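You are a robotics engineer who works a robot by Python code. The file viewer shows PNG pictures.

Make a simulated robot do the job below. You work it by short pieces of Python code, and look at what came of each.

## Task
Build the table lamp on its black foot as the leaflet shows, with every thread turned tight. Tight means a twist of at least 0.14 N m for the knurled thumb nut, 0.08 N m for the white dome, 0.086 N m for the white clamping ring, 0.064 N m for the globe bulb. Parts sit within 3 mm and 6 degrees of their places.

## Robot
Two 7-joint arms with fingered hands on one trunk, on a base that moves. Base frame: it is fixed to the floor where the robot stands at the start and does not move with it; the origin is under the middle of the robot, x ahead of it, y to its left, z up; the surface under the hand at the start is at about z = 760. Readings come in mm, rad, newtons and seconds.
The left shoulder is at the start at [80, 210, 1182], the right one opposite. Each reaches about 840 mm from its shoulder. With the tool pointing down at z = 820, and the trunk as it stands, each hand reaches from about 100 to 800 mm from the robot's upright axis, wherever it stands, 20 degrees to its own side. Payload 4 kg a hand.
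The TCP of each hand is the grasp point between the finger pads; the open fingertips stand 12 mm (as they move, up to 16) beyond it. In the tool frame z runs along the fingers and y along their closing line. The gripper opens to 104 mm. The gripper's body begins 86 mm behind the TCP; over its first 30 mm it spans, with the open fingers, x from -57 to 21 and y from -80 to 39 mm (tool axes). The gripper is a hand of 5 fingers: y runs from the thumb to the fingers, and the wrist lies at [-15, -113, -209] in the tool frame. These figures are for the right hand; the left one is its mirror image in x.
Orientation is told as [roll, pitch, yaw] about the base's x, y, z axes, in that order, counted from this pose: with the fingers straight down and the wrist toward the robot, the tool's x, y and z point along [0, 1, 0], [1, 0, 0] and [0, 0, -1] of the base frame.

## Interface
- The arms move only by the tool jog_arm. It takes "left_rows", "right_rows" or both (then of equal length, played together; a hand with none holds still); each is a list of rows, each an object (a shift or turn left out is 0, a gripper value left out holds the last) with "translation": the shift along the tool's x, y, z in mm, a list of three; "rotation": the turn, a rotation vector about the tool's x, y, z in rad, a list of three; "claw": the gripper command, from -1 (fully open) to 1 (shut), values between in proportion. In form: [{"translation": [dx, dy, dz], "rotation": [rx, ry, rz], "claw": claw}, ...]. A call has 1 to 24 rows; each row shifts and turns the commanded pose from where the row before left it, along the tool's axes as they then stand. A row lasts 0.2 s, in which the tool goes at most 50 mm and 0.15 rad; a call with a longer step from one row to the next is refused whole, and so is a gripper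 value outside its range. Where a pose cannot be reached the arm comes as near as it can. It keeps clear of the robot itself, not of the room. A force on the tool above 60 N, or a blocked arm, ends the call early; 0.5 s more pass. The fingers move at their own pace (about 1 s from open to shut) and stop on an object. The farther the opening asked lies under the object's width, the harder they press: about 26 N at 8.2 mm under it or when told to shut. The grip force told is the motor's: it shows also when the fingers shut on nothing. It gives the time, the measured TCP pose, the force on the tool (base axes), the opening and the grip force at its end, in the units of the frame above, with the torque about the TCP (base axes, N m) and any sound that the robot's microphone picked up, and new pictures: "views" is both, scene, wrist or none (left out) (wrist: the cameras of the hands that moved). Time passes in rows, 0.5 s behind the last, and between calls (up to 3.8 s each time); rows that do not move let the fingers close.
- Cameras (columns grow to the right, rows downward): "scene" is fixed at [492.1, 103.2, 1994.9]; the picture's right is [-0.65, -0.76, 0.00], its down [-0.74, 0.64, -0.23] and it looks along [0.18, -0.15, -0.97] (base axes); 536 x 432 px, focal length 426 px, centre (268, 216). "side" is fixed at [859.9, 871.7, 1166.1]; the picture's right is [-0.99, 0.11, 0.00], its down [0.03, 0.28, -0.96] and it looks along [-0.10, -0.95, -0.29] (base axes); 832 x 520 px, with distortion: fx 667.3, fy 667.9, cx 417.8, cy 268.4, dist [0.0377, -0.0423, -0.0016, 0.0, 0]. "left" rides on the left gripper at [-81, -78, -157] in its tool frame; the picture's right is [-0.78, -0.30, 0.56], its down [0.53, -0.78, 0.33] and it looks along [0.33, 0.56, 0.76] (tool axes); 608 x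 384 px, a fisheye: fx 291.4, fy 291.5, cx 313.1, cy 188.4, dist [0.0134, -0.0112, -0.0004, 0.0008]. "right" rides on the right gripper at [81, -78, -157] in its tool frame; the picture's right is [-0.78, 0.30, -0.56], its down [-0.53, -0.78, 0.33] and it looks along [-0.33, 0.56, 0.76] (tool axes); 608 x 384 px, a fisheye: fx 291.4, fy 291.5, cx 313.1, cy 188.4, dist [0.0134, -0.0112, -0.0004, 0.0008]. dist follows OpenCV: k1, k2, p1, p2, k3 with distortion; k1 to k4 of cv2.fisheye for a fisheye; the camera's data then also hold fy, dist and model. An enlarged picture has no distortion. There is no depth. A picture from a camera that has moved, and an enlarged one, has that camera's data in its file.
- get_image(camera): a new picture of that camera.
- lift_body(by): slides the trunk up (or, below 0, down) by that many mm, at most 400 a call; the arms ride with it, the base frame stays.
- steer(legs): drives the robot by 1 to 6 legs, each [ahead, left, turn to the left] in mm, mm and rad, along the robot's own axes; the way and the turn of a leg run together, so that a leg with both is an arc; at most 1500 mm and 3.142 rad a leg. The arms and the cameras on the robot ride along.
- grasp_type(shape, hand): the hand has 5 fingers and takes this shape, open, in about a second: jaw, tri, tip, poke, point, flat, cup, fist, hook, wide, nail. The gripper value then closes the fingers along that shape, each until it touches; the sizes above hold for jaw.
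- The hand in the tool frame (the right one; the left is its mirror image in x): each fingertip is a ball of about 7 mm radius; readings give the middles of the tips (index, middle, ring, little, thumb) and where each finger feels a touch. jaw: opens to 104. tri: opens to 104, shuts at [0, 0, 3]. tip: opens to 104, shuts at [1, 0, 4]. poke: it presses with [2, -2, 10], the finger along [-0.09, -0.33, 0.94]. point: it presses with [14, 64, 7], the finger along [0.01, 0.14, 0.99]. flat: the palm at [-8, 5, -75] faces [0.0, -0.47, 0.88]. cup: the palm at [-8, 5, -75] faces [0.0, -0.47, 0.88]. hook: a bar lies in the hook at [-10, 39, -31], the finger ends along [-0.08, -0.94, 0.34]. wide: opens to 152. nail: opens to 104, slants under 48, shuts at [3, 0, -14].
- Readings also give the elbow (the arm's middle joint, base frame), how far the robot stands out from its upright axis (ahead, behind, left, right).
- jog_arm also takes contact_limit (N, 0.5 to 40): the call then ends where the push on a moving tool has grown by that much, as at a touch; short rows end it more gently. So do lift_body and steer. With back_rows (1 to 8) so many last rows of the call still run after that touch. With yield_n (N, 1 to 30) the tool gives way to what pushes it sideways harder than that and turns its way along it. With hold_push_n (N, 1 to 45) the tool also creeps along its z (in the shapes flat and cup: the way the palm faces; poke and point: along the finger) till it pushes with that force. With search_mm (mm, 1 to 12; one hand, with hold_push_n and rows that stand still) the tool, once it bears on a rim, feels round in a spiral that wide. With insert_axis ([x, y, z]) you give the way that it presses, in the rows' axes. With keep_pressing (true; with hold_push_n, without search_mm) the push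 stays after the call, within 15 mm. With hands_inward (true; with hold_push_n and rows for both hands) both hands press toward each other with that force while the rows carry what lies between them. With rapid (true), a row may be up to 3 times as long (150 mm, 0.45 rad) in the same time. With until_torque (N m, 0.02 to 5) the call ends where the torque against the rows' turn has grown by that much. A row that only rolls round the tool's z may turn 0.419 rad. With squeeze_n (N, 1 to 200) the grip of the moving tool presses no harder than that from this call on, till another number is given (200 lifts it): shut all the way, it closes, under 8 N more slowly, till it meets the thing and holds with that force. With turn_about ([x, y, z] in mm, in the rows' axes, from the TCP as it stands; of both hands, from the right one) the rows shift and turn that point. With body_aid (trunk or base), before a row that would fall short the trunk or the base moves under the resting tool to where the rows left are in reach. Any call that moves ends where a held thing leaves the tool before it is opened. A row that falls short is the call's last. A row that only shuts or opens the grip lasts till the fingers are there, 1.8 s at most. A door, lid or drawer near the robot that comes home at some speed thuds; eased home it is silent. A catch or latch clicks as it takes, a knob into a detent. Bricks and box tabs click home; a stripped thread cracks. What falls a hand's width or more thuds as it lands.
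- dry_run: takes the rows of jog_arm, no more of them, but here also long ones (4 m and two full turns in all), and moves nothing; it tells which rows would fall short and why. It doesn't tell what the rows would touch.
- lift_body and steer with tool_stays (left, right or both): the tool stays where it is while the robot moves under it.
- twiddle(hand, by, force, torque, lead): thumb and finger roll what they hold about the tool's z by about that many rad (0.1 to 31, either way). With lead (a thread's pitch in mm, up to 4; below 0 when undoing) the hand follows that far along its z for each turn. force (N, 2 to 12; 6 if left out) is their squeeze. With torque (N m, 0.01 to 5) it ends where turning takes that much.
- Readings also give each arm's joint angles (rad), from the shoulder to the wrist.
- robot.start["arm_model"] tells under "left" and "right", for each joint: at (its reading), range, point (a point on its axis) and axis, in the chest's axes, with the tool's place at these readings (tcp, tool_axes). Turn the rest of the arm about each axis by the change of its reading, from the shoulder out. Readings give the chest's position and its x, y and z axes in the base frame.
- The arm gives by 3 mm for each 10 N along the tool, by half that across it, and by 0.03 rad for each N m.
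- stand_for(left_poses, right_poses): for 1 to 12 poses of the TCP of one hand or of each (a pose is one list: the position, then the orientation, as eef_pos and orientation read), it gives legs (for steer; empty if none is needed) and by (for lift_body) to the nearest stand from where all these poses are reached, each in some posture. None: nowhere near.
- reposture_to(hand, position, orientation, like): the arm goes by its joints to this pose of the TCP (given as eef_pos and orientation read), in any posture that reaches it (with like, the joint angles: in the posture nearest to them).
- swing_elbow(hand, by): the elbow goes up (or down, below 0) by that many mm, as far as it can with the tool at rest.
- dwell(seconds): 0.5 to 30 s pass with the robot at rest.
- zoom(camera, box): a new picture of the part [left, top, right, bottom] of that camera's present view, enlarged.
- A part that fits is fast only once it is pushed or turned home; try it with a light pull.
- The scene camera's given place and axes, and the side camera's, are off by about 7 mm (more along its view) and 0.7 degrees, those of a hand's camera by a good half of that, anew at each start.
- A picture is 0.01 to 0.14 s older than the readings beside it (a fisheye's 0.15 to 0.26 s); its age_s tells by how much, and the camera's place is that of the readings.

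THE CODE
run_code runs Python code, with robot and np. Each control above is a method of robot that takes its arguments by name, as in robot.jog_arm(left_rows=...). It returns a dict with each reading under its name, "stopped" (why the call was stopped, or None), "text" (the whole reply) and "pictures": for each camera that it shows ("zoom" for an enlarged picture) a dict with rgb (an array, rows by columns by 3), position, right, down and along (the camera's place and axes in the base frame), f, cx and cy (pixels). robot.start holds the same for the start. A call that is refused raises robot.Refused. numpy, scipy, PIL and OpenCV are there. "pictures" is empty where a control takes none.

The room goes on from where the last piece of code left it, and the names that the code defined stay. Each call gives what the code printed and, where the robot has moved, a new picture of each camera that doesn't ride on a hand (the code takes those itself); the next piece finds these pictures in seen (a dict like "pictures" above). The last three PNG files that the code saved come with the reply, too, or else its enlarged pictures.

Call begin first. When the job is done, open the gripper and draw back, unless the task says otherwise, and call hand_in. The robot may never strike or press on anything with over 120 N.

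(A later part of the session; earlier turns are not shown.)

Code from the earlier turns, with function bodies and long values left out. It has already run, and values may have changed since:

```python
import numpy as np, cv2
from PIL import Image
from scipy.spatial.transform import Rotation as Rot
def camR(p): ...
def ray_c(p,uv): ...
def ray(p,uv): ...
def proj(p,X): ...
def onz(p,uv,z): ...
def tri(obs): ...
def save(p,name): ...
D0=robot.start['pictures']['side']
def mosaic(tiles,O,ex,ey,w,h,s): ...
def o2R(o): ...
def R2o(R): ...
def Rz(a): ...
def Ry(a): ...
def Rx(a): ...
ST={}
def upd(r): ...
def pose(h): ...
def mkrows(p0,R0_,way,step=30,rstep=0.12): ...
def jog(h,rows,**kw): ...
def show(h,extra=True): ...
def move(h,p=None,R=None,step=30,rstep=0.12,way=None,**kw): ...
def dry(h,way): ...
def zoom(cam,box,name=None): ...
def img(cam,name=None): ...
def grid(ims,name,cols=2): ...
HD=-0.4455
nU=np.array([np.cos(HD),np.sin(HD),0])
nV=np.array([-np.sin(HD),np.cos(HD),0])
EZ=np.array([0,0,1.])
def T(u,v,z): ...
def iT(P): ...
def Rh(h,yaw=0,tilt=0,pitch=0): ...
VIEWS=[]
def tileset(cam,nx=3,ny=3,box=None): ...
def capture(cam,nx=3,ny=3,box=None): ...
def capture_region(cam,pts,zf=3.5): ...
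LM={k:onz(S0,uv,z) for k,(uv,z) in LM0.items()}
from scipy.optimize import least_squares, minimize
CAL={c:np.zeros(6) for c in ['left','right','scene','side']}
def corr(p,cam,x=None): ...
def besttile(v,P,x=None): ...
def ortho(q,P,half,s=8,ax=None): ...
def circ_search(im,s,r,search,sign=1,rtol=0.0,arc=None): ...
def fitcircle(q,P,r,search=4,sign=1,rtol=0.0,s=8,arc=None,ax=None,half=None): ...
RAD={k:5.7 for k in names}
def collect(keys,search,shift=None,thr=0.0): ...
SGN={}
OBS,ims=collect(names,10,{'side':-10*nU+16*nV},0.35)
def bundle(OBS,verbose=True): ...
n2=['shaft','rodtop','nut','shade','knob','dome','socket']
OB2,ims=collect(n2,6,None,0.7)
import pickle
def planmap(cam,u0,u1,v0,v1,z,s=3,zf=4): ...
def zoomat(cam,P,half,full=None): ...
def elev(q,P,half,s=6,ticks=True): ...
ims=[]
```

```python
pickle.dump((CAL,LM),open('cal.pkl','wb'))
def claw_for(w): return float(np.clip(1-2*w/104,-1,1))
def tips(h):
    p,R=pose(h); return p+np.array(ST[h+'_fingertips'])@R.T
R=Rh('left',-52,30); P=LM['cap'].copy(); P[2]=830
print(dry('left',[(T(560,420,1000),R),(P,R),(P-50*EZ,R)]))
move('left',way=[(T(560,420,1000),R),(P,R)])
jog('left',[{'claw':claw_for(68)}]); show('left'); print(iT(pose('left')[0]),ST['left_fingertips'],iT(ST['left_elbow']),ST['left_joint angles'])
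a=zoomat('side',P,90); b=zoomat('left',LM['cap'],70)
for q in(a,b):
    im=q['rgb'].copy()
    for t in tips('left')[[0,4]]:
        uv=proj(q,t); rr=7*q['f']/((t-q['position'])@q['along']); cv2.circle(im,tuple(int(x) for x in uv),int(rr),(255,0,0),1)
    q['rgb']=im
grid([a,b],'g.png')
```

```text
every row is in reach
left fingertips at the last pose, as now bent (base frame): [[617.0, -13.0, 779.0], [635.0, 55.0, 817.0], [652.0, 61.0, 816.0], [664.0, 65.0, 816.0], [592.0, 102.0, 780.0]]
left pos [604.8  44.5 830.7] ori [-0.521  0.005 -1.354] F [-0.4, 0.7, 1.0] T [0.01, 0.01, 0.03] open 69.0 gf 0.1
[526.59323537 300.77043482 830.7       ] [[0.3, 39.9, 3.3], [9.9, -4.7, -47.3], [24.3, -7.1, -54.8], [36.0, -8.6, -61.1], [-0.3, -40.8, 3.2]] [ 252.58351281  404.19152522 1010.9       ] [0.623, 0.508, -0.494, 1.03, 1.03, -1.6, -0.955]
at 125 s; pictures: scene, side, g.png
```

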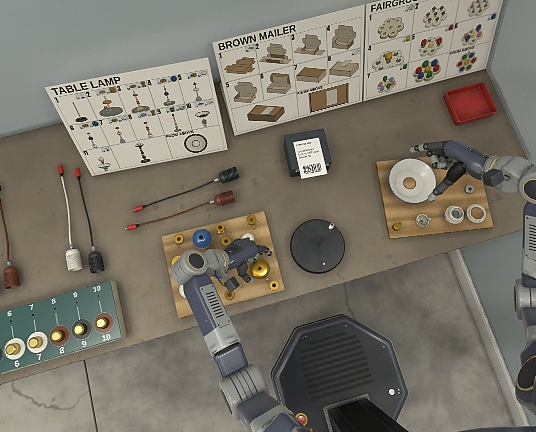

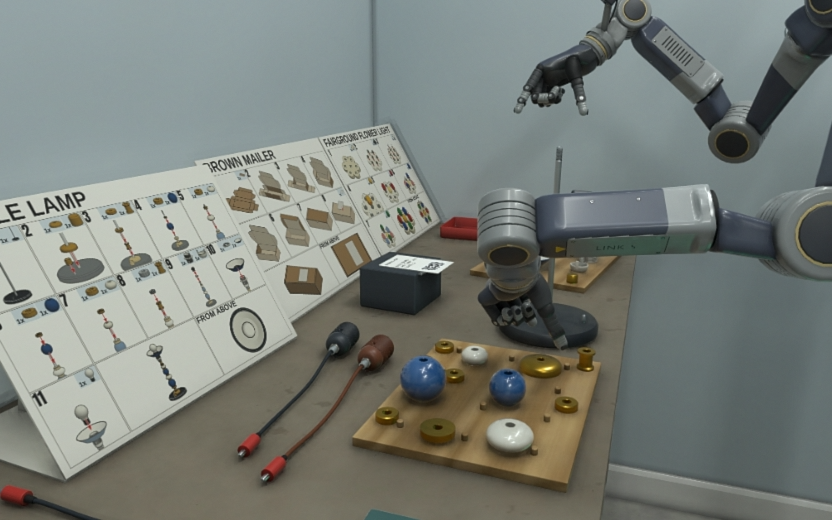

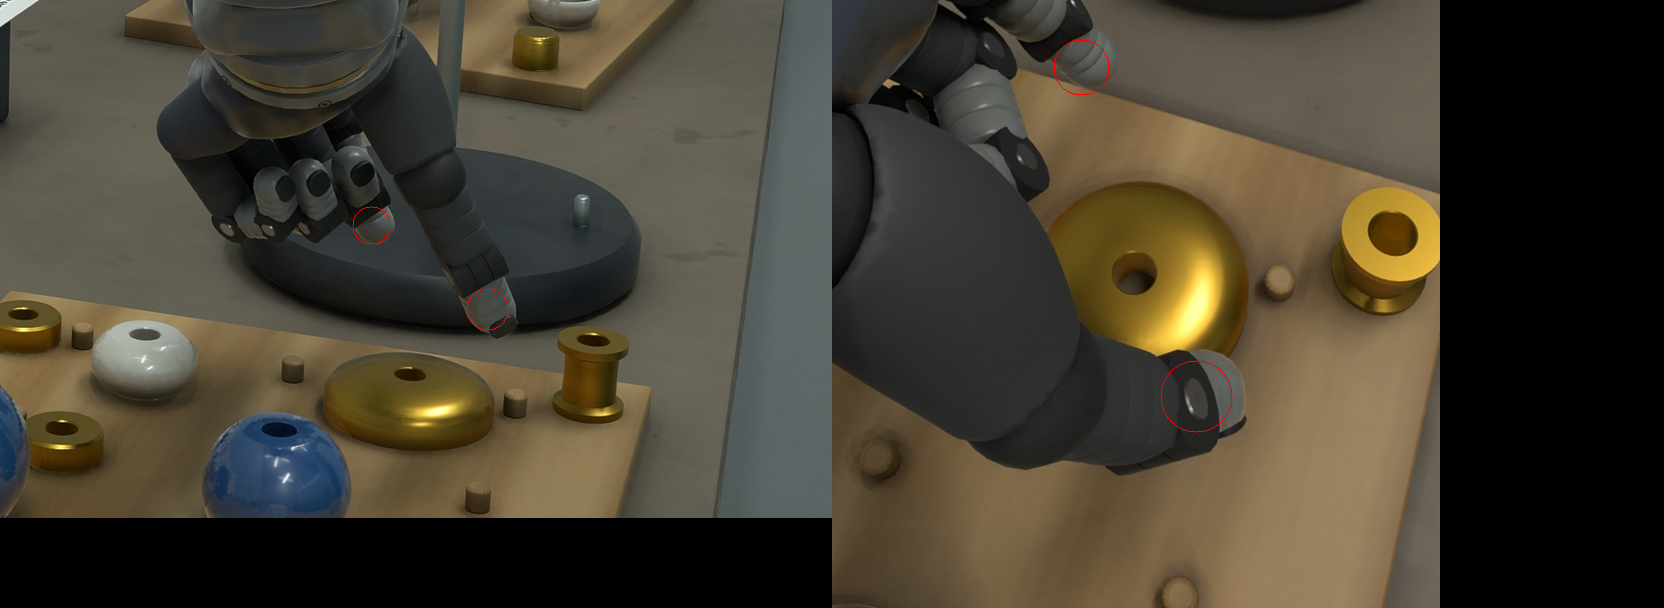

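```python
def holefit(cam,P,r=5.7,search=4,sign=1,half=25,full=None):
    q=zoomat(cam,P,half,full); X,rr,sc,vis=fitcircle(q,P,r,search,sign); return q,X,sc,vis
def rep():
    p,Rc=pose('left'); q,X,sc,vis=holefit('left',LM['cap'])
    print(iT(p).round(2),np.round(ST['left_orientation'],4),'cap seen-LM',iT(X-LM['cap']).round(2),'rel',iT(X-p).round(2),ST['left_ft_force'])
rep()
for d in [(0,0,0),(0,0,0),(1,0,0),(1,0,0),(0.5,0,0),(0,-0.5,0),(0,-0.5,0),(-0.5,0,0),(0,0,-1),(0,0,0)]:
    p,Rc=pose('left'); move('left',p+T(*d)); print(d,end=' '); rep()
```

```text
[526.59 300.77 830.7 ] [-0.521  0.005 -1.354] cap seen-LM [-0.3  -0.26  0.  ] rel [  1.59  -0.79 -43.01] [-0.4, 0.7, 1.0]
(0, 0, 0) [526.59 300.77 830.7 ] [-0.521  0.005 -1.354] cap seen-LM [-0.3  -0.26  0.  ] rel [  1.59  -0.79 -43.01] [0.5, -0.1, 0.6]
(0, 0, 0) [526.59 300.77 830.7 ] [-0.521  0.005 -1.354] cap seen-LM [-0.3  -0.26  0.  ] rel [  1.59  -0.79 -43.01] [0.1, -0.2, 0.2]
(1, 0, 0) [527.26 300.76 830.  ] [-0.521  0.003 -1.353] cap seen-LM [-0.62  0.7   0.  ] rel [  0.6    0.19 -42.31] [0.0, 0.0, 0.0]
(1, 0, 0) [529.68 300.8  830.7 ] [-0.521  0.003 -1.353] cap seen-LM [-0.78 -0.06  0.  ] rel [ -1.97  -0.62 -43.01] [0.3, -0.6, -0.3]
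(0.5, 0, 0) [529.75 299.51 830.9 ] [-0.521  0.003 -1.353] cap seen-LM [-1.14  0.02  0.  ] rel [ -2.4    0.76 -43.21] [-0.2, 0.4, 0.0]
(0, -0.5, 0) [529.79 299.42 830.9 ] [-0.522  0.003 -1.353] cap seen-LM [-1.1   0.02  0.  ] rel [ -2.4    0.85 -43.21] [-0.3, -0.3, 0.3]
(0, -0.5, 0) [528.73 297.91 828.6 ] [-0.522  0.003 -1.353] cap seen-LM [-0.62 -0.14  0.  ] rel [ -0.87   2.19 -40.91] [-0.4, 1.2, -0.6]
(-0.5, 0, 0) [528.64 297.87 828.6 ] [-0.522  0.003 -1.353] cap seen-LM [-0.66 -0.18  0.  ] rel [ -0.82   2.19 -40.91] [0.4, 0.3, 1.1]
(0, 0, -1) [530.18 298.6  829.2 ] [-0.523  0.003 -1.353] cap seen-LM [-0.82 -1.3   0.  ] rel [ -2.51   0.34 -41.51] [-0.7, 0.0, 0.7]
(0, 0, 0) [530.27 298.65 829.2 ] [-0.522  0.002 -1.353] cap seen-LM [-0.78 -1.3   0.  ] rel [ -2.56   0.3  -41.51] [0.2, -0.1, 0.2]
at 143 s; pictures: scene, side, 317_zoom.png, 320_zoom.png, 323_zoom.png
```

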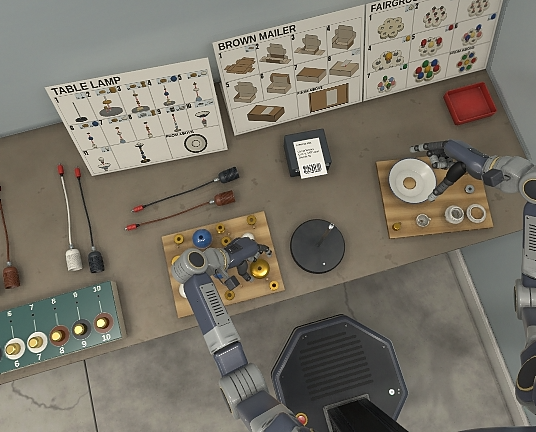

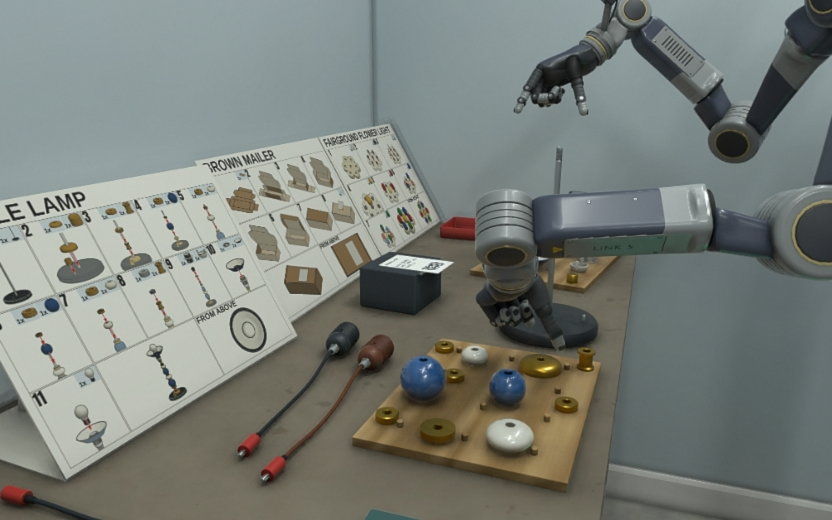

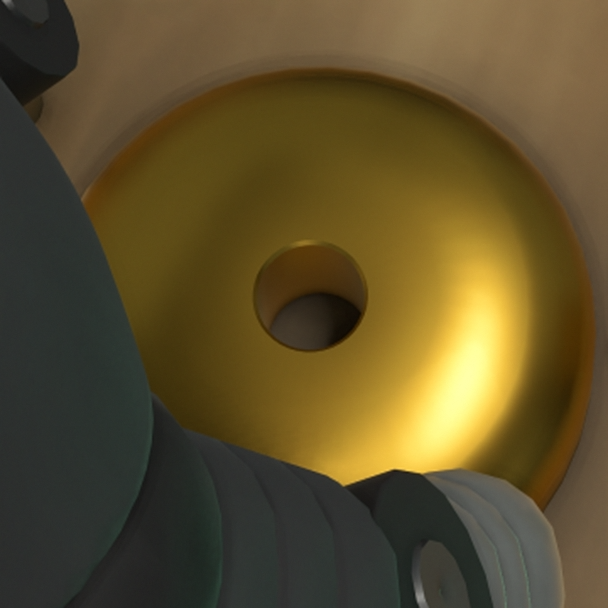

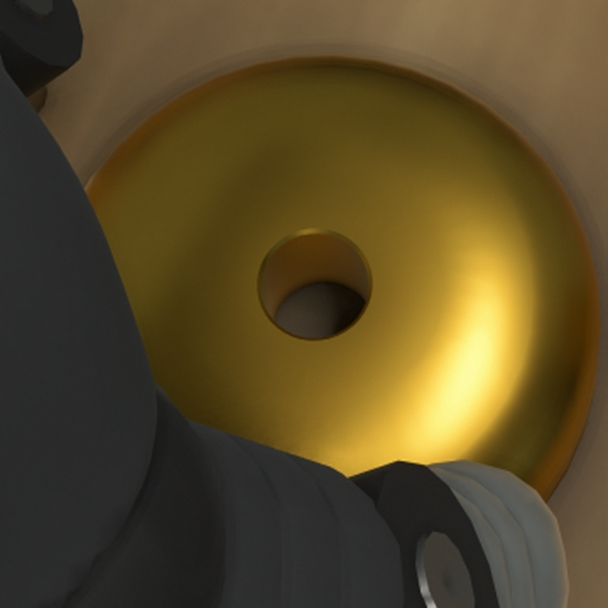

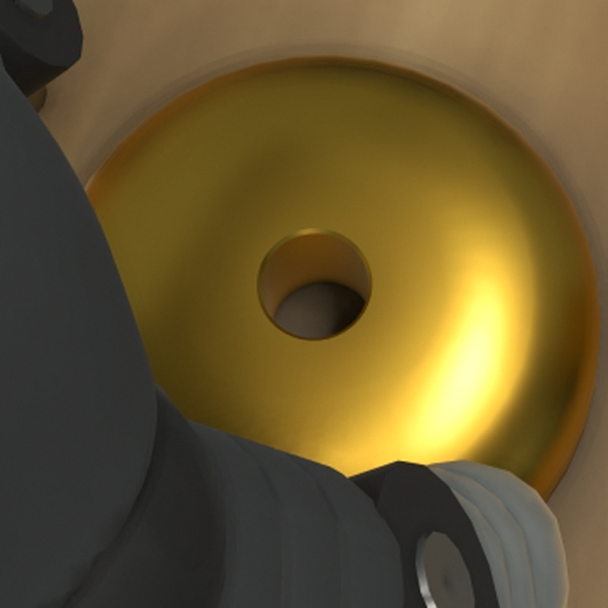

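```python
def pinch_c(h):
    ft=np.array(ST[h+'_fingertips']); 
    if ST[h+'_shape'] in('tip','nail'): c=np.array([0,0,(ft[0,2]+ft[4,2])/2])
    else: c=np.array([0,0,3.5])
    return c
def center_on(h,key,r=5.7,tol=0.7,n=5,sign=1,z=None,Rt=None,c=None):
    for i in range(n):
        p,Rc=pose(h); q,X,sc,vis=holefit(h,LM[key],r,4,sign)
        pc=p+Rc@(pinch_c(h) if c is None else c); e=X-pc; e[2]=0
        print('  err uv',iT(e)[:2].round(2),'sc %.2f'%sc,'z',p[2],'seen-LM',iT(X-LM[key])[:2].round(2))
        if sc<0.7: print('bad fit'); save(vis,'bad.png'); return False
        if np.linalg.norm(e)<tol: return True
        move(h,p+e*(1 if i==0 else 0.7)+(0 if z is None else (z-p[2])*EZ),Rt)
    return np.linalg.norm(e)<1.5
p,Rc=pose('left'); move('left',p-25*EZ,R)
center_on('left','cap')
p,Rc=pose('left'); r=move('left',p+(790-p[2])*EZ,step=5,contact_limit=3); show('left')
center_on('left','cap',tol=1.0,n=3)
p,Rc=pose('left'); r=move('left',p-12*EZ,step=1,contact_limit=2); print(r['text'])
a=zoomat('side',LM['cap'],70); b=zoomat('left',LM['cap'],55); grid([a,b],'g.png')
```

```text
err uv [-1.75  6.19] sc 0.10 z 804.2 seen-LM [-2.74  4.22]
bad fit
left pos [605.6  42.3 789.2] ori [-0.522  0.002 -1.351] F [-0.9, 0.5, 0.2] T [0.0, -0.02, -0.03] open 69.0 gf 0.1
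  err uv [5.1  5.91] sc 0.11 z 789.2 seen-LM [3.62 3.82]
bad fit
STOPPED: stopped in row 8 (left hand): the force on the tool changed by as much as was asked; the commanded pose now lies on the row's line, as far along as the tool got
time: 151.7
left_eef_pos: [608.1, 41.4, 784.7]
left_orientation: [-0.521, 0.004, -1.353]
left_ft_force: [0.1, 0.0, -0.1]
left_ft_torque: [0.02, 0.01, 0.03]
left_opening: 70.8
left_gripper_force: 0.0
left_shape: tip
left_fingertips: [[0.1, 40.7, 4.0], [9.9, -4.7, -47.3], [24.3, -7.1, -54.8], [36.0, -8.6, -61.1], [-0.2, -42.1, 3.1]]
left_joint angles: [0.576, 0.529, -0.483, 0.838, 1.042, -1.492, -1.079]
left_elbow: [407.9, 252.5, 1014.7]
right_eef_pos: [499.1, -348.7, 1098.2]
right_orientation: [0.611, -0.001, -0.446]
right_ft_force: [-0.1, -0.6, 0.5]
right_ft_torque: [0.02, 0.0, -0.02]
right_opening: 97.8
right_gripper_force: 0.1
right_shape: tip
right_fingertips: [[-0.3, 58.7, 1.7], [-8.9, -2.1, -46.8], [-24.9, -7.5, -55.6], [-36.4, -8.9, -62.0], [0.4, -59.2, 1.4]]
right_joint angles: [0.895, 0.773, -0.693, 1.731, 1.047, -1.503, 0.429]
right_elbow: [129.0, -351.2, 1057.9]
left joints allow a turn about the tool's z of: [0.524, -2.967]
trunk travel left (down, up): [-658.0, 182.0]
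robot x, y, heading: [114.3, 66.4, -0.443]
stands out: [596.0, 270.0, 406.0, 436.0]
chest position: [116.4, 67.9, 1282.4]
chest axes: [[0.903, -0.4296, -0.0025], [0.4296, 0.903, 0.0002], [0.0022, -0.0013, 1.0]]
stopped in row 8 (left hand): the force on the tool changed by as much as was asked; the commanded pose now lies on the row's line, as far along as the tool got
at 154 s; pictures: scene, side, bad.png, g.png
```

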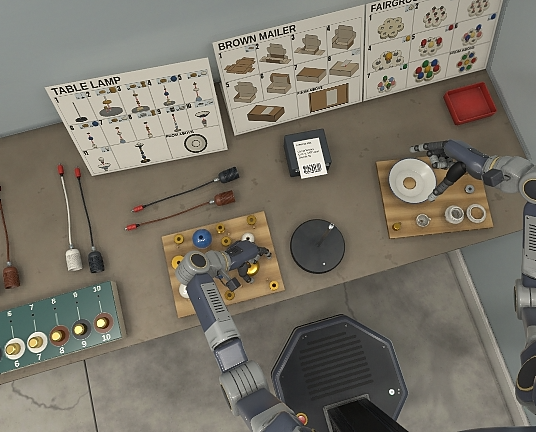

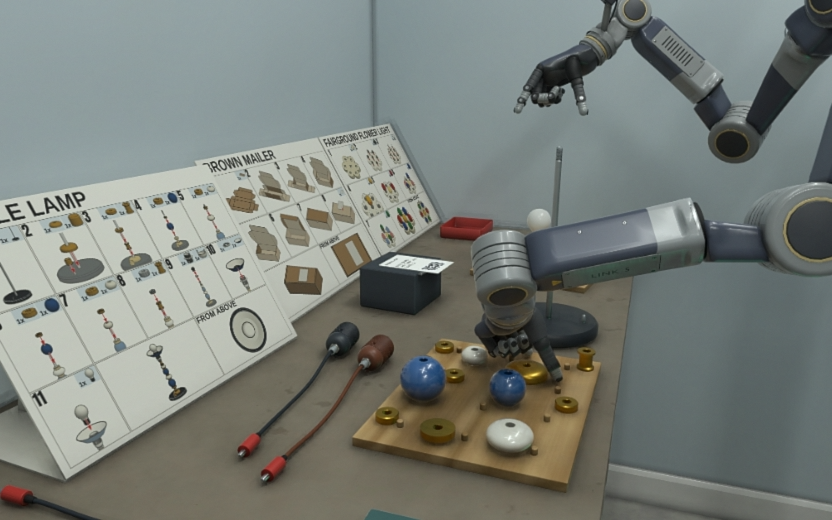

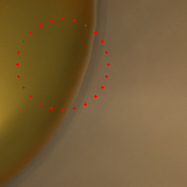

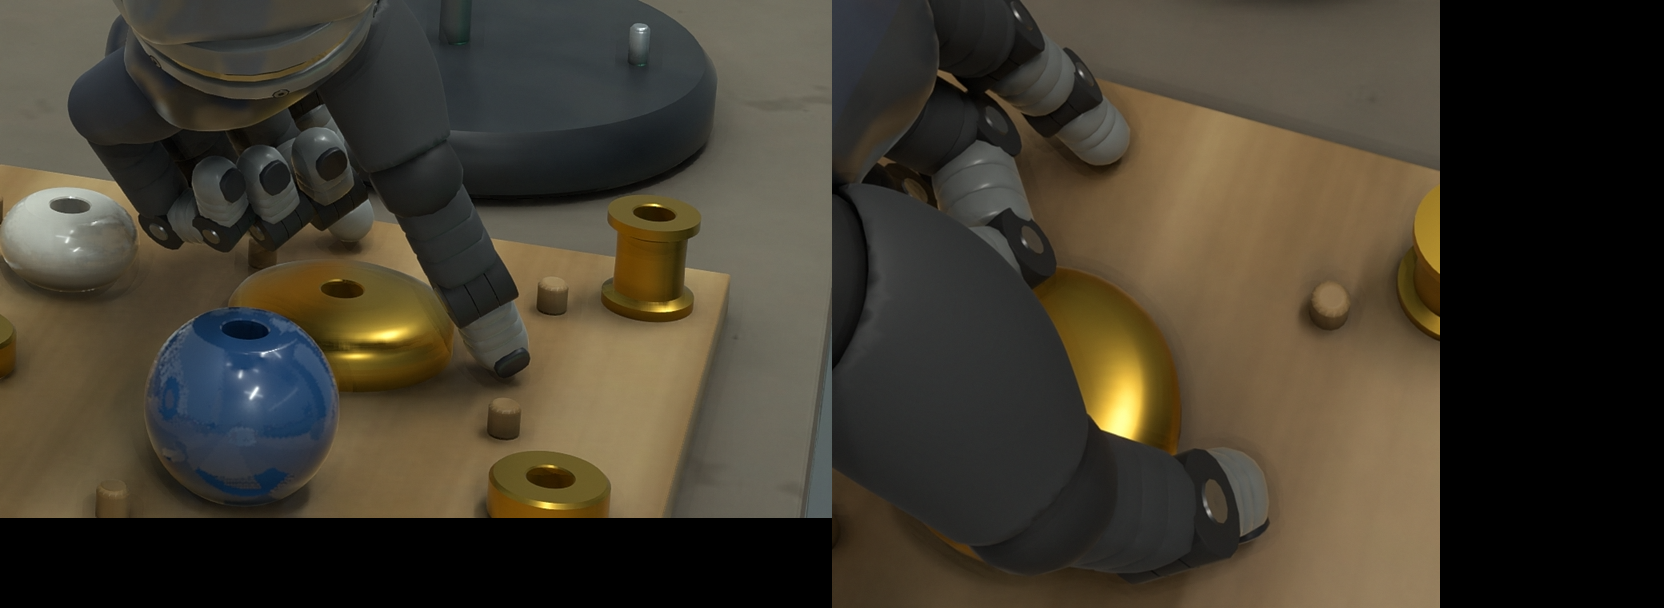

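```python
import glob,os
fs=sorted(glob.glob('[0-9]*_*.png'),key=lambda f:int(f.split('_')[0]))[-14:]; print(fs)
ims=[cv2.resize(np.array(Image.open(f).convert('RGB')),None,fx=0.6,fy=0.6) for f in fs[-12:]]
grid(ims,'z2.png',4)
p,Rc=pose('left'); move('left',p+60*EZ,step=10)
move('left',T(560,600,1000),Rh('left',-20,20))
save(planmap('scene',440,720,230,640,780),'z1.png')
```

```text
[]
Traceback (most recent call last):
  File "code23", line 4, in <module>
    grid(ims,'z2.png',4)
    ~~~~^^^^^^^^^^^^^^^^
ValueError: max() iterable argument is empty
at 154 s; pictures: none, as the robot has not moved
```

```python
print(os.getcwd(),sorted(os.listdir('.'))[-30:])
p,Rc=pose('left'); move('left',p+60*EZ,step=10)
move('left',T(560,600,1000),Rh('left',-20,20))
save(planmap('scene',440,720,230,640,780),'z1.png')
```

```text
/workdir/runs/start0 ['.link', '.mark', '.new', '.shown', 'bad.png', 'cal.pkl', 'g.png', 'leaf.png', 'lib.py', 'lib2.py', 'lib3.py', 'now.json', 'pics', 'printed.txt', 'z1.png', 'z2.png', 'z3.png']
at 163 s; pictures: scene, side, z1.png
```

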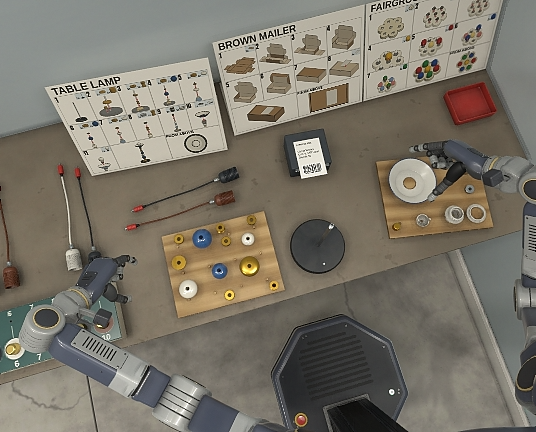

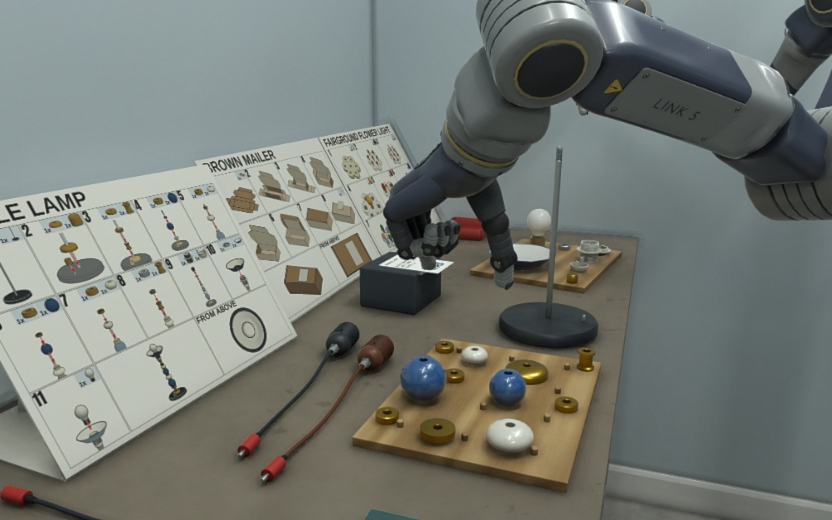

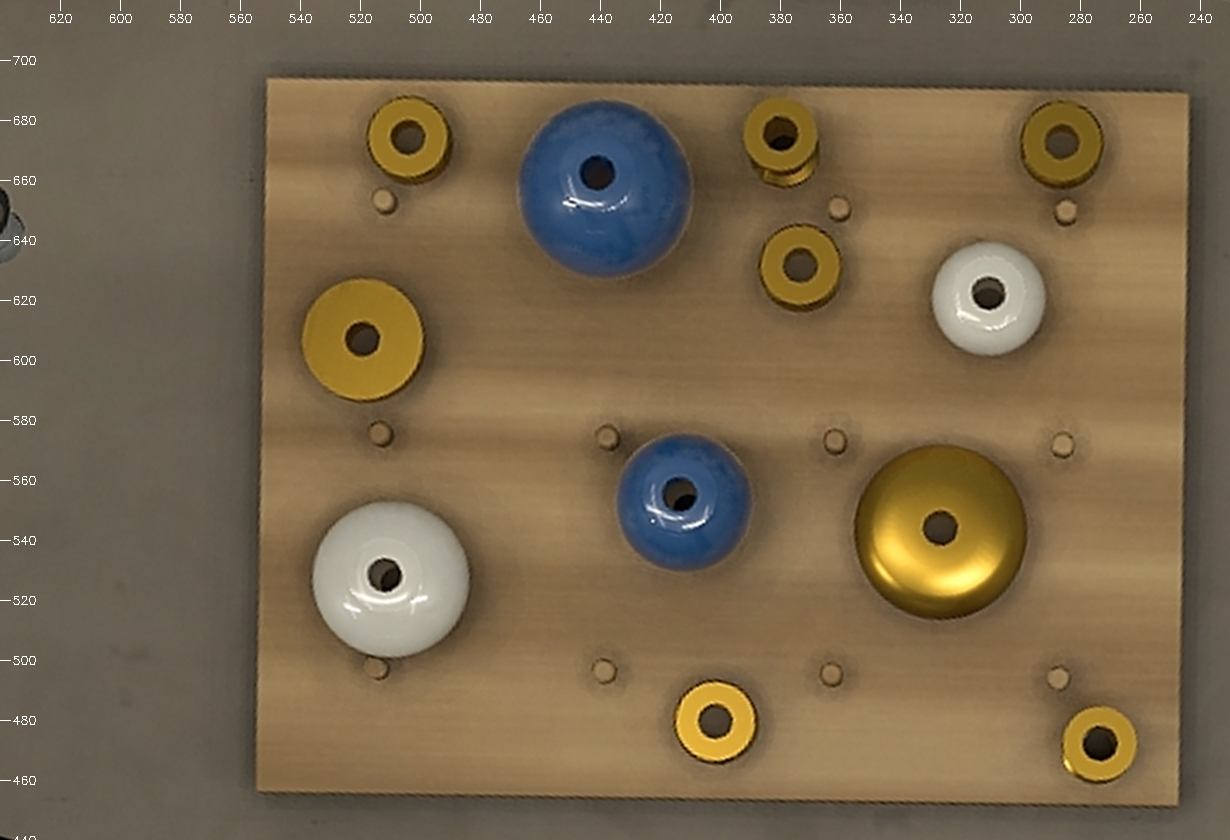

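```python
LM['cap']=LM['cap']+T(14.5,26.5,0)
q,X,sc,vis=holefit('scene',LM['cap']); print(iT(X),sc); LM['cap']=X
def toolview(cam,h,plane,c=(0,0,-60),half=110,s=4):
    p,Rc=pose(h); P=p+Rc@np.array(c,float); q=zoomat(cam,P,half*1.15)
    e1=Rc[:,plane]; e2=Rc[:,2]
    im=ortho(q,P,half,s,(e1,e2)); n=im.shape[0]; c0=(n-1)/2
    for a in range(-200,200,20):
        x=int(c0+(a-c[plane])*s); y=int(c0+(a-c[2])*s)
        ov=im.copy(); cv2.line(ov,(x,0),(x,n),(255,255,0),1); cv2.line(ov,(0,y),(n,y),(255,255,0),1); im=cv2.addWeighted(im,0.7,ov,0.3,0)
        cv2.putText(im,str(a),(x+2,12),0,0.4,(255,255,0)); cv2.putText(im,str(a),(2,y-2),0,0.4,(255,255,0))
    return im
P=T(560,400,1130); d=P-corr(D0,'side')['position']; ang=np.degrees(np.arctan2(d[1],d[0])-HD); print(ang)
ims=[]
jog('left',[{'claw':claw_for(28)}])
for yaw,pl in [(ang+90,1),(ang,0)]:
    Rr=Rh('left',yaw,0); t=dry('left',[(P,Rr)]); print(t[:200])
    move('left',P,Rr); show('left'); ims.append(toolview('side','left',pl,c=(0,-20*pl,-70)))
grid(ims,'g.png')
```

```text
[542.76622499 326.40402519 787.69459808] 1.3617352977017054
-78.14779126610941
every row is in reach
left fingertips at the last pose, as now bent (base frame): [[700.0, 114.0, 1127.0], [677.0, 129.0, 1178.0], [677.0, 145.0, 1186.0], [679.0, 156.0, 1193.0], [657.0, 124.0, 1128.0
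left pos [ 678.   119.1 1131.7] ori [ 0.    -0.001 -0.237] F [-0.3, 1.3, -0.2] T [-0.02, 0.0, 0.0] open 26.8 gf 0.0
every row is in reach
left fingertips at the last pose, as now bent (base frame): [[673.0, 98.0, 1126.0], [688.0, 122.0, 1177.0], [704.0, 121.0, 1185.0], [715.0, 119.0, 1192.0], [683.0, 141.0, 1127.0]
left pos [ 678.4  118.9 1130. ] ori [ 0.002 -0.002 -1.812] F [-0.2, 0.2, 1.1] T [0.01, 0.0, 0.02] open 27.1 gf 0.0
at 176 s; pictures: scene, side, g.png
```

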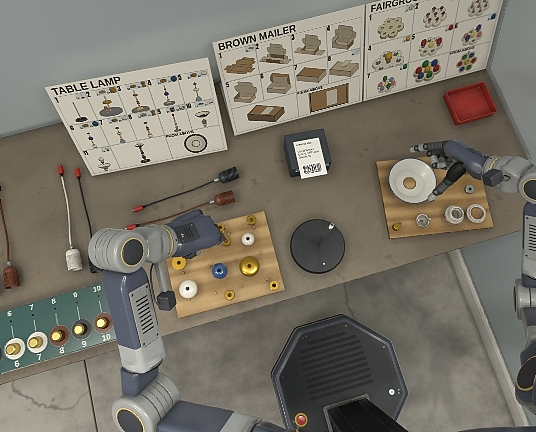

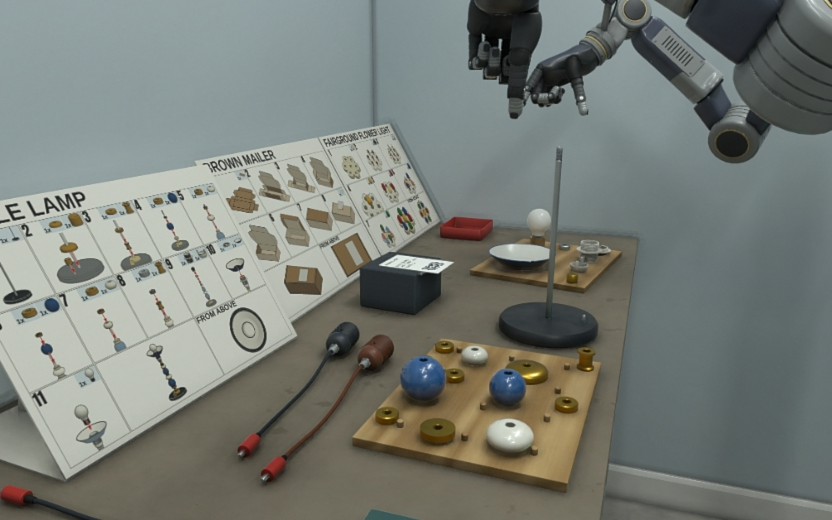

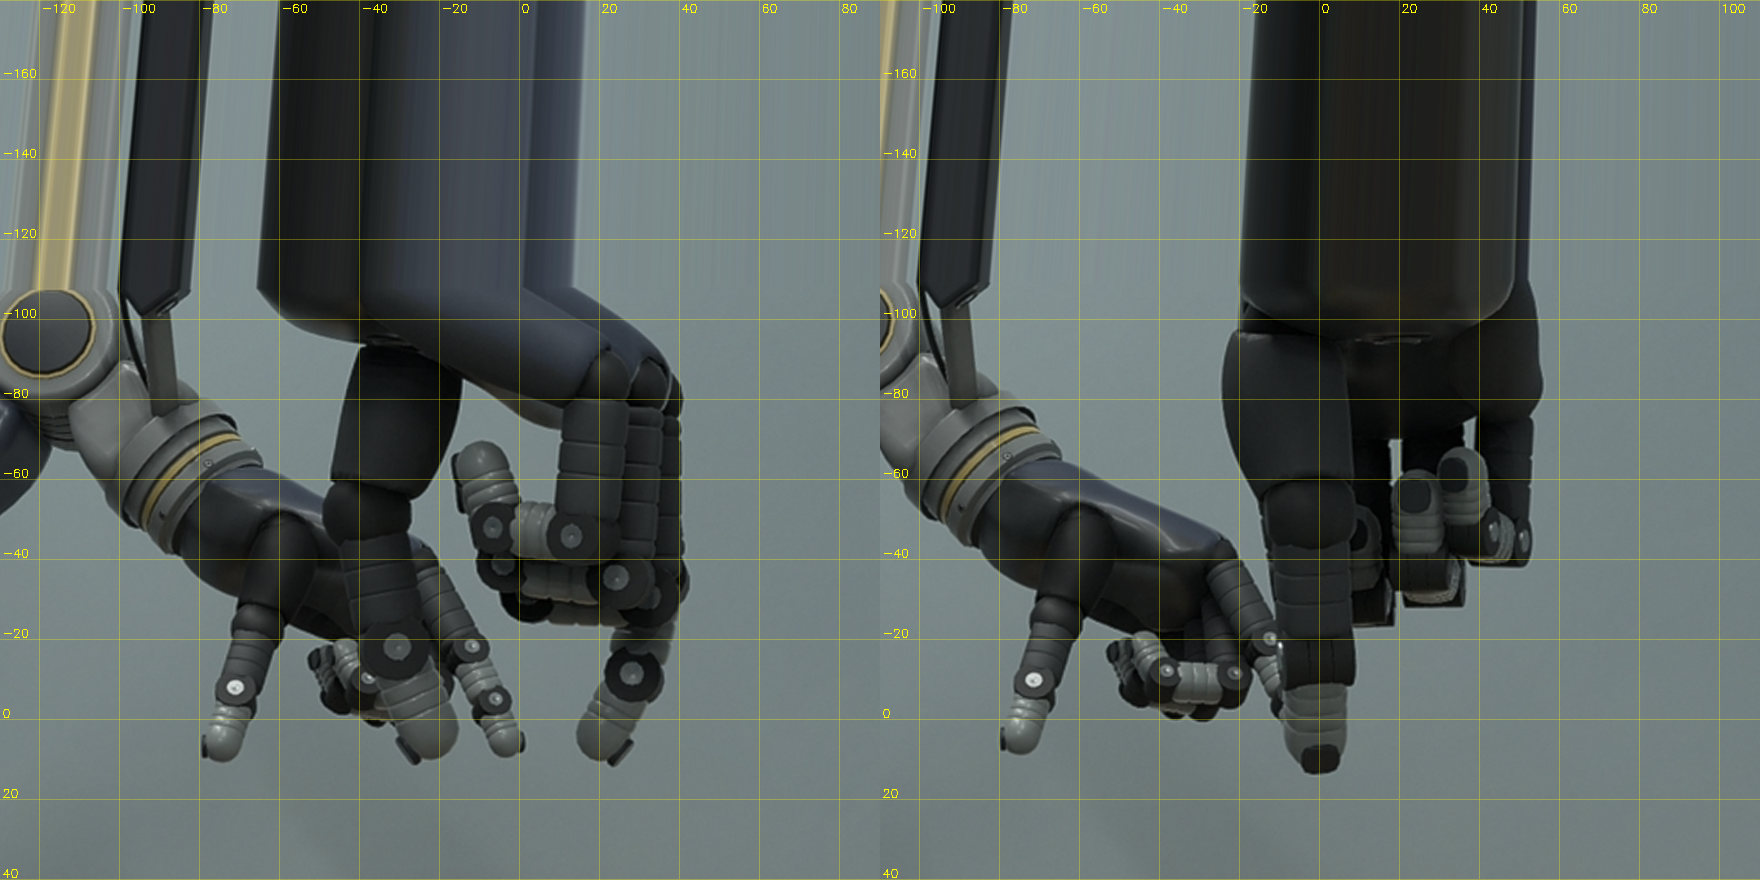

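```python
lib4=r'''
ZB=772.7
DIM={'cap':(29,15,'c'),'spoolA':(12,26,'c'),'spoolB':(12,26,'c'),'disc':(20,12,'c'),'bigblue':(28.5,52,'e'),'smallblue':(22,40,'e'),'bigwhite':(26,26,'e'),'smallwhite':(19,20,'e'),
 'ringA':(14,10,'c'),'ringB':(14,10,'c'),'ringC':(14,10,'c'),'ringD':(14,10,'c')}
PEGS=[T(u,v,0) for u,v in [(653,512),(651.5,436),(650.5,360),(649.5,284.5),(575.5,513),(574,437.5),(573,361.5),(571.5,286),(497.5,514.5),(496.5,439),(495,363),(494,287)]]
def handspheres(h,w,shape='tip'):
    ch=[[(0,-w/2-8,2.5,8),(0,-w/2-17,-17,9.5),(-2,-w/4-32,-52,11),(-8,-30,-80,16),(-5,-45,-110,18)],
        [(28,22,-84,9),(28,24,-36,8),(26,-3,-38,7),(24,-7,-55,7)],[(48,20,-85,9),(46,13,-46,7.5),(39,-7,-48,6.5),(36,-8.6,-61,7)],
        [(-8,20,-88,14),(42,15,-88,13),(38,-50,-115,15),(0,-50,-115,18)],[(15,-60,-140,38),(15,-113,-209,50)],[(-81,-78,-157,30),(-30,-70,-160,12)]]
    if shape=='tip': ch+=[[(0,w/2+7,4,7),(0,w/2+14,-11,8),(-1,w/2+21,-35,8.5),(-8,32,-80,9)],[(10,28,-82,9),(10,28,-32,8.5),(10,2,-31,7.5),(10,-4.7,-47,7)]]
    else: ch+=[[(-9,w/2+7,4,7),(-9,w/2+15,-11,8),(-9,w/2+22,-35,8.5),(-8,32,-80,9)],[(9,w/2+7,4,7),(9,w/2+19,-8,8),(9,w/2+28,-33,8.5),(10,28,-82,9)]]
    S=[]
    for c in ch:
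        c=np.array(c,float)
        for a,b in zip(c[:-1],c[1:]):
            for t in np.linspace(0,1,7): S.append(a+(b-a)*t)
    S=np.array(S)
    if h=='right': S[:,0]*=-1
    return S
def clearance(h,p,R,w,shape,skip):
    S=handspheres(h,w,shape); X=p+S[:,:3]@R.T; best=(1e9,None)
    obs=[(k,LM[k],)+DIM[k] for k in DIM if k not in skip]+[('peg',P,4,9,'c') for P in PEGS]+[('rod',LM['rodtop'],5,290,'c'),('foot',LM['rodtop'],80,10,'c')]
    for k,P,r,hh,t in obs:
        dr=np.hypot(X[:,0]-P[0],X[:,1]-P[1])
        if t=='c': d=np.hypot(np.maximum(dr-r,0),np.maximum(X[:,2]-ZB-hh,0))
        else:
            rr=min(r,hh/2+1); d=np.hypot(np.maximum(dr-(r-rr),0),np.maximum(X[:,2]-ZB-hh/2,0))-rr
        d=(d-S[:,3]).min()
        if d<best[0]: best=(d,k)
    return best
DONE=[]
def yawscan(key,zc,shape='tip',tilt=30,extra=9,h='left'):
    out=[]
    for yaw in range(-80,81,10):
        R=Rh(h,yaw,tilt); P=LM[key].copy(); P[2]=zc; p=P-R@np.array([0,0,3.5])
        c=clearance(h,p,R,2*DIM[key][0]+extra,shape,DONE+[key]); out.append('%d:%.0f'%(yaw,c[0]))
    print(key,' '.join(out))
'''
open('lib4.py','w').write(lib4); exec(lib4)
for k,z,s in [('cap',782,'tip'),('spoolB',788,'tip'),('disc',782,'tip'),('bigblue',799,'tri'),('ringD',782,'tip'),('bigwhite',786,'tip'),('ringC',782,'tip'),('smallblue',793,'tri'),('ringA',782,'tip'),('smallwhite',783,'tip'),('ringB',782,'tip'),('spoolA',788,'tip')]:
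    yawscan(k,z,s); DONE.append(k)
DONE=[]
```

```text
cap -80:3 -70:2 -60:-2 -50:-2 -40:3 -30:5 -20:2 -10:-2 0:-7 10:-8 20:-2 30:3 40:-3 50:-5 60:-1 70:4 80:6
spoolB -80:18 -70:22 -60:24 -50:22 -40:18 -30:15 -20:11 -10:8 0:4 10:1 20:-1 30:-1 40:-1 50:1 60:4 70:8 80:11
disc -80:11 -70:12 -60:13 -50:16 -40:11 -30:7 -20:4 -10:-0 0:-6 10:-7 20:-6 30:-1 40:4 50:9 60:14 70:9 80:4
bigblue -80:-6 -70:-1 -60:2 -50:4 -40:8 -30:14 -20:21 -10:28 0:29 10:29 20:28 30:21 40:16 50:13 60:11 70:13 80:11
ringD -80:-15 -70:-18 -60:-12 -50:-6 -40:-2 -30:4 -20:6 -10:6 0:7 10:10 20:14 30:10 40:6 50:4 60:3 70:4 80:7
bigwhite -80:19 -70:17 -60:17 -50:13 -40:8 -30:4 -20:1 -10:-1 0:1 10:2 20:6 30:12 40:18 50:23 60:23 70:22 80:21
ringC -80:21 -70:17 -60:12 -50:9 -40:5 -30:2 -20:-0 -10:-4 0:-7 10:-7 20:-4 30:-1 40:3 50:6 60:3 70:1 80:1
smallblue -80:7 -70:9 -60:13 -50:15 -40:17 -30:18 -20:18 -10:17 0:12 10:6 20:2 30:-1 40:-1 50:1 60:5 70:8 80:10
ringA -80:12 -70:8 -60:5 -50:1 -40:-3 -30:-6 -20:-7 -10:-5 0:-2 10:2 20:6 30:9 40:13 50:17 60:18 70:18 80:18
smallwhite -80:9 -70:6 -60:2 -50:-1 -40:-2 -30:0 -20:2 -10:9 0:13 10:13 20:11 30:9 40:9 50:11 60:10 70:9 80:10
ringB -80:-3 -70:-4 -60:-4 -50:-4 -40:-7 -30:-7 -20:-8 -10:-8 0:-8 10:-8 20:-4 30:0 40:4 50:8 60:13 70:17 80:16
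spoolA -80:14 -70:18 -60:22 -50:22 -40:24 -30:21 -20:17 -10:13 0:9 10:6 20:2 30:-0 40:-1 50:-1 60:0 70:3 80:6
at 176 s; pictures: none, as the robot has not moved
```

```python
class Halt(Exception): pass
def find(cam,key,r=5.7,sign=1,search=4,thr=0.75):
    q,X,sc,vis=holefit(cam,LM[key],r,search,sign,half=25+search)
    if sc<thr:
        save(q,'bad.png'); raise Halt('%s not found in %s (%.2f)'%(key,cam,sc))
    return X
def center_on(h,key,r=5.7,tol=0.8,n=4,sign=1,c=None,Rt=None,contact=None):
    for i in range(n+1):
        p,Rc=pose(h); X=find(h,key,r,sign)
        pc=p+Rc@(pinch_c(h) if c is None else c); e=X-pc; e[2]=0
        print('  err uv',iT(e)[:2].round(2),'z',p[2],'seen-LM',iT(X-LM[key])[:2].round(2))
        if np.linalg.norm(e)<tol or i==n: return e
        kw={'contact_limit':contact} if contact else {}
        move(h,p+e*(1 if np.linalg.norm(e)>2 else 0.75),Rt,**kw)
def approach(h,key,R,w,zg,shape='tip',r=5.7,sign=1):
    if ST[h+'_shape']!=shape: upd(robot.grasp_type(shape=shape,hand=h))
    jog(h,[{'claw':claw_for(w)}])
    P=LM[key].copy(); P[2]=zg; pg=P-R@np.array([0,0,3.5])
    zt=max(LM[key][2]+22,pg[2]+15)
    way=[(np.r_[pg[:2],900],R),(np.r_[pg[:2],zt],R)]
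    t=dry(h,way+[(pg,R)])
    if not t.startswith('every'): raise Halt(t)
    move(h,way=way[:1]); move(h,way=way[1:],step=20)
    center_on(h,key,r,sign=sign,Rt=R,tol=1.0,n=3)
    return pg
R=Rh('left',-30,30)
move('left',T(543,400,1000),R)
pg=approach('left','cap',R,67,782)
p,Rc=pose('left'); r=move('left',p+(788-p[2])*EZ,step=4,contact_limit=2.5); show('left')
center_on('left','cap',contact=2.5)
p,Rc=pose('left'); r=move('left',p-7*EZ,step=1,contact_limit=2); show('left'); print(ST['left_fingertips'])
a=zoomat('side',LM['cap'],70); b=zoomat('left',LM['cap'],55); grid([a,b],'g.png')
```

```text
err uv [-0.03  1.04] z 810.1 seen-LM [ 0.4 -0.2]
  err uv [-2.12  0.95] z 809.9 seen-LM [-1.18  0.74]
  err uv [ 1.89 -1.36] z 811.2 seen-LM [-0.26 -0.26]
  err uv [-0.43  1.72] z 809.8 seen-LM [-0.26  0.58]
left pos [633.   60.5 789.2] ori [-0.523 -0.004 -0.968] F [0.1, 0.3, -0.5] T [-0.04, 0.01, 0.0] open 68.9 gf 0.0
  err uv [-2.06  0.17] z 789.2 seen-LM [-0.58 -0.46]
  err uv [ 0.98 -0.81] z 790.0 seen-LM [ 0.18 -0.86]
  err uv [0.79 1.19] z 788.7 seen-LM [ 0.14 -0.78]
  err uv [ 0.39 -0.6 ] z 789.1 seen-LM [ 0.18 -0.26]
STOPPED: stopped in row 7 (left hand): the force on the tool changed by as much as was asked; the commanded pose now lies on the row's line, as far along as the tool got
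left pos [629.4  60.7 783.6] ori [-0.523 -0.001 -0.97 ] F [0.4, -0.2, 1.1] T [0.09, 0.1, 0.0] open 66.0 gf 0.0
[[-0.3, 41.2, 3.9], [9.9, -4.7, -47.3], [24.3, -7.1, -54.8], [36.0, -8.6, -61.1], [0.3, -41.9, 3.1]]
at 205 s; pictures: scene, side, g.png
```

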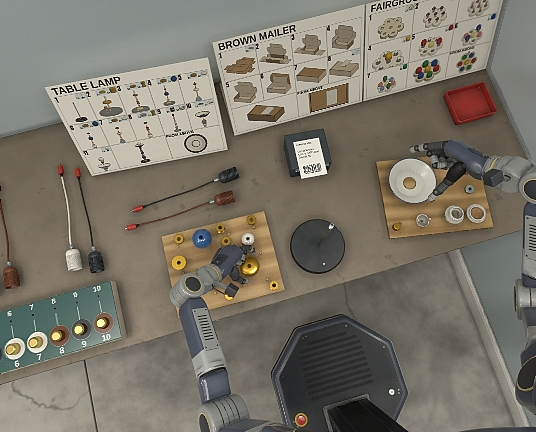

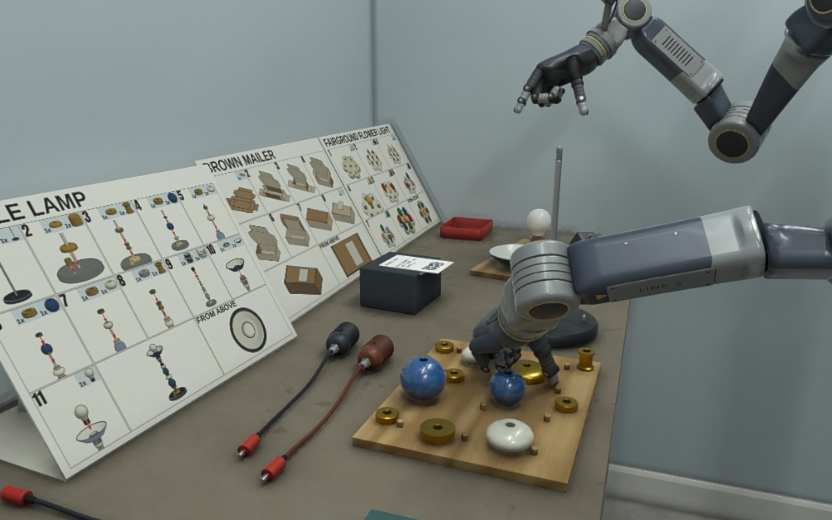

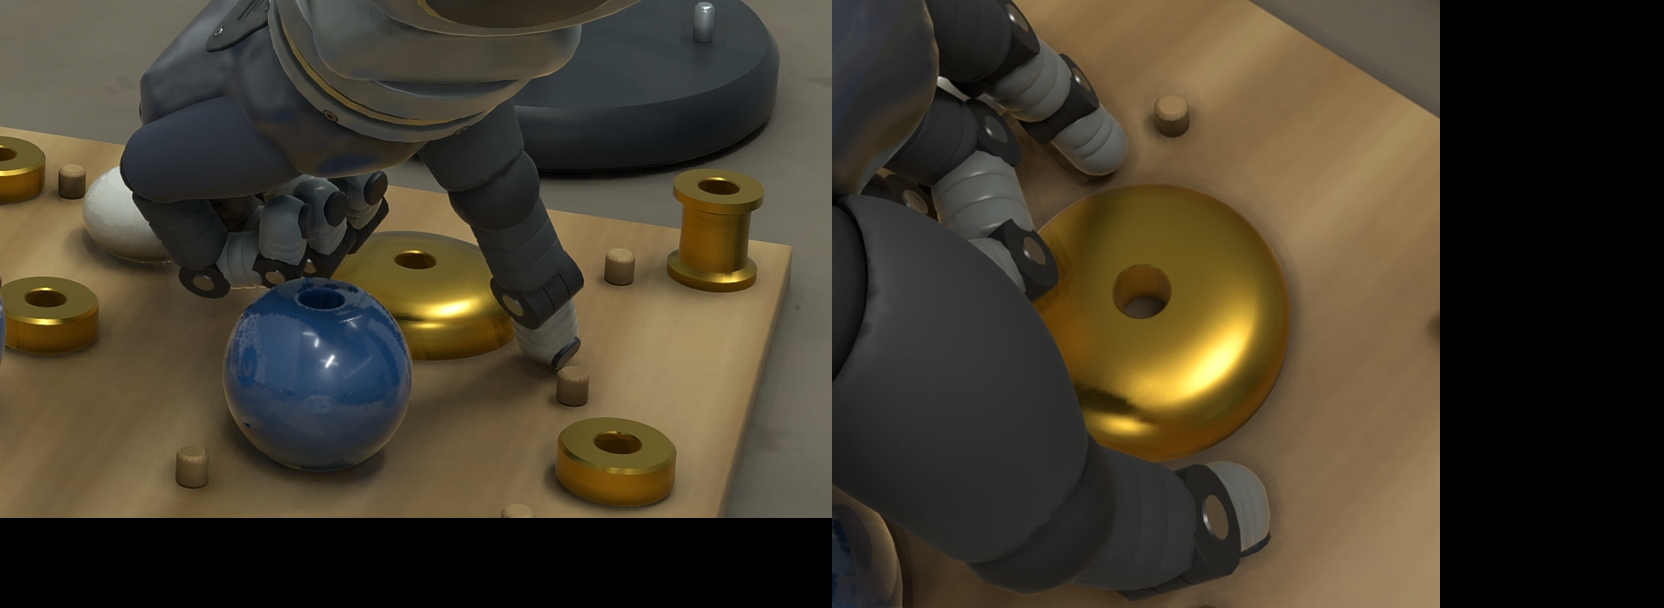

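```python
p,Rc=pose('left'); X=find('left','cap'); print('cap in tool',(Rc.T@(X-p)).round(2))
F0=robot.dwell(seconds=1)['left_mean force']; print(F0)
r=jog('left',[{'claw':1}],squeeze_n=10); show('left'); print([ (k,r[k]) for k in r if 'touch' in k or 'feel' in k], r['left_fingertips'])
p,Rc=pose('left'); r=move('left',p+20*EZ,step=4); show('left')
r=upd(robot.dwell(seconds=1.5)); print(r['text'][:700])
a=zoomat('side',LM['cap']+20*EZ,70); b=zoomat('left',LM['cap']+20*EZ,55); c=zoomat('right',LM['cap']+20*EZ,70); grid([a,b,c],'g.png',3)
```

```text
cap in tool [-2.4  -0.62 -3.34]
[-0.15, -0.19, 0.26]
left pos [630.5  61.9 784.1] ori [-0.523 -0.003 -0.97 ] F [-0.4, -0.9, 3.0] T [-0.02, -0.01, 0.0] open 50.7 gf 10.1
[('left_touch', [[0.2, 27.4, 5.6], None, None, None, [1.5, -30.6, 4.9]])] [[-1.2, 31.3, 4.3], [8.8, -4.2, -51.0], [24.3, -7.5, -59.8], [36.3, -7.8, -65.8], [-0.6, -34.3, 4.2]]
STOPPED: stopped in row 5 (left hand): the held thing left the tool; the commanded pose is now the measured one
left pos [632.1  61.7 799.8] ori [-0.523 -0.003 -0.97 ] F [0.1, -0.5, -0.5] T [0.02, -0.01, -0.01] open 21.8 gf 9.3
time: 214.0
left_eef_pos: [629.9, 61.1, 799.4]
left_orientation: [-0.523, -0.003, -0.97]
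left_ft_force: [0.2, -0.5, 0.4]
left_mean force: [0.03, 0.14, 1.18]
left_ft_torque: [0.0, 0.01, -0.01]
left_opening: 0.0
left_gripper_force: 10.0
left_shape: tip
left_fingertips: [[-1.7, 4.4, 3.9], [8.7, -4.0, -54.6], [25.1, -6.9, -63.7], [36.5, -6.6, -68.0], [0.0, -6.1, 3.0]]
left_joint angles: [1.084, 0.552, -1.159, 1.077, 1.347, -1.166, -0.73]
left_elbow: [386.3, 329.0, 1020.9]
right_eef_pos: [499.4, -349.4, 1100.1]
right_orientation: [0.611, -0.001, -0.446]
right_ft_force: [-0.4, 0.0, 0.7]
right_mean force: [0.02, -0.11, 0.25]
right_ft_torque: [0.01, 0.03, 0.03]
right_opening: 97.8
right_gripper_forc
at 217 s; pictures: scene, side
```

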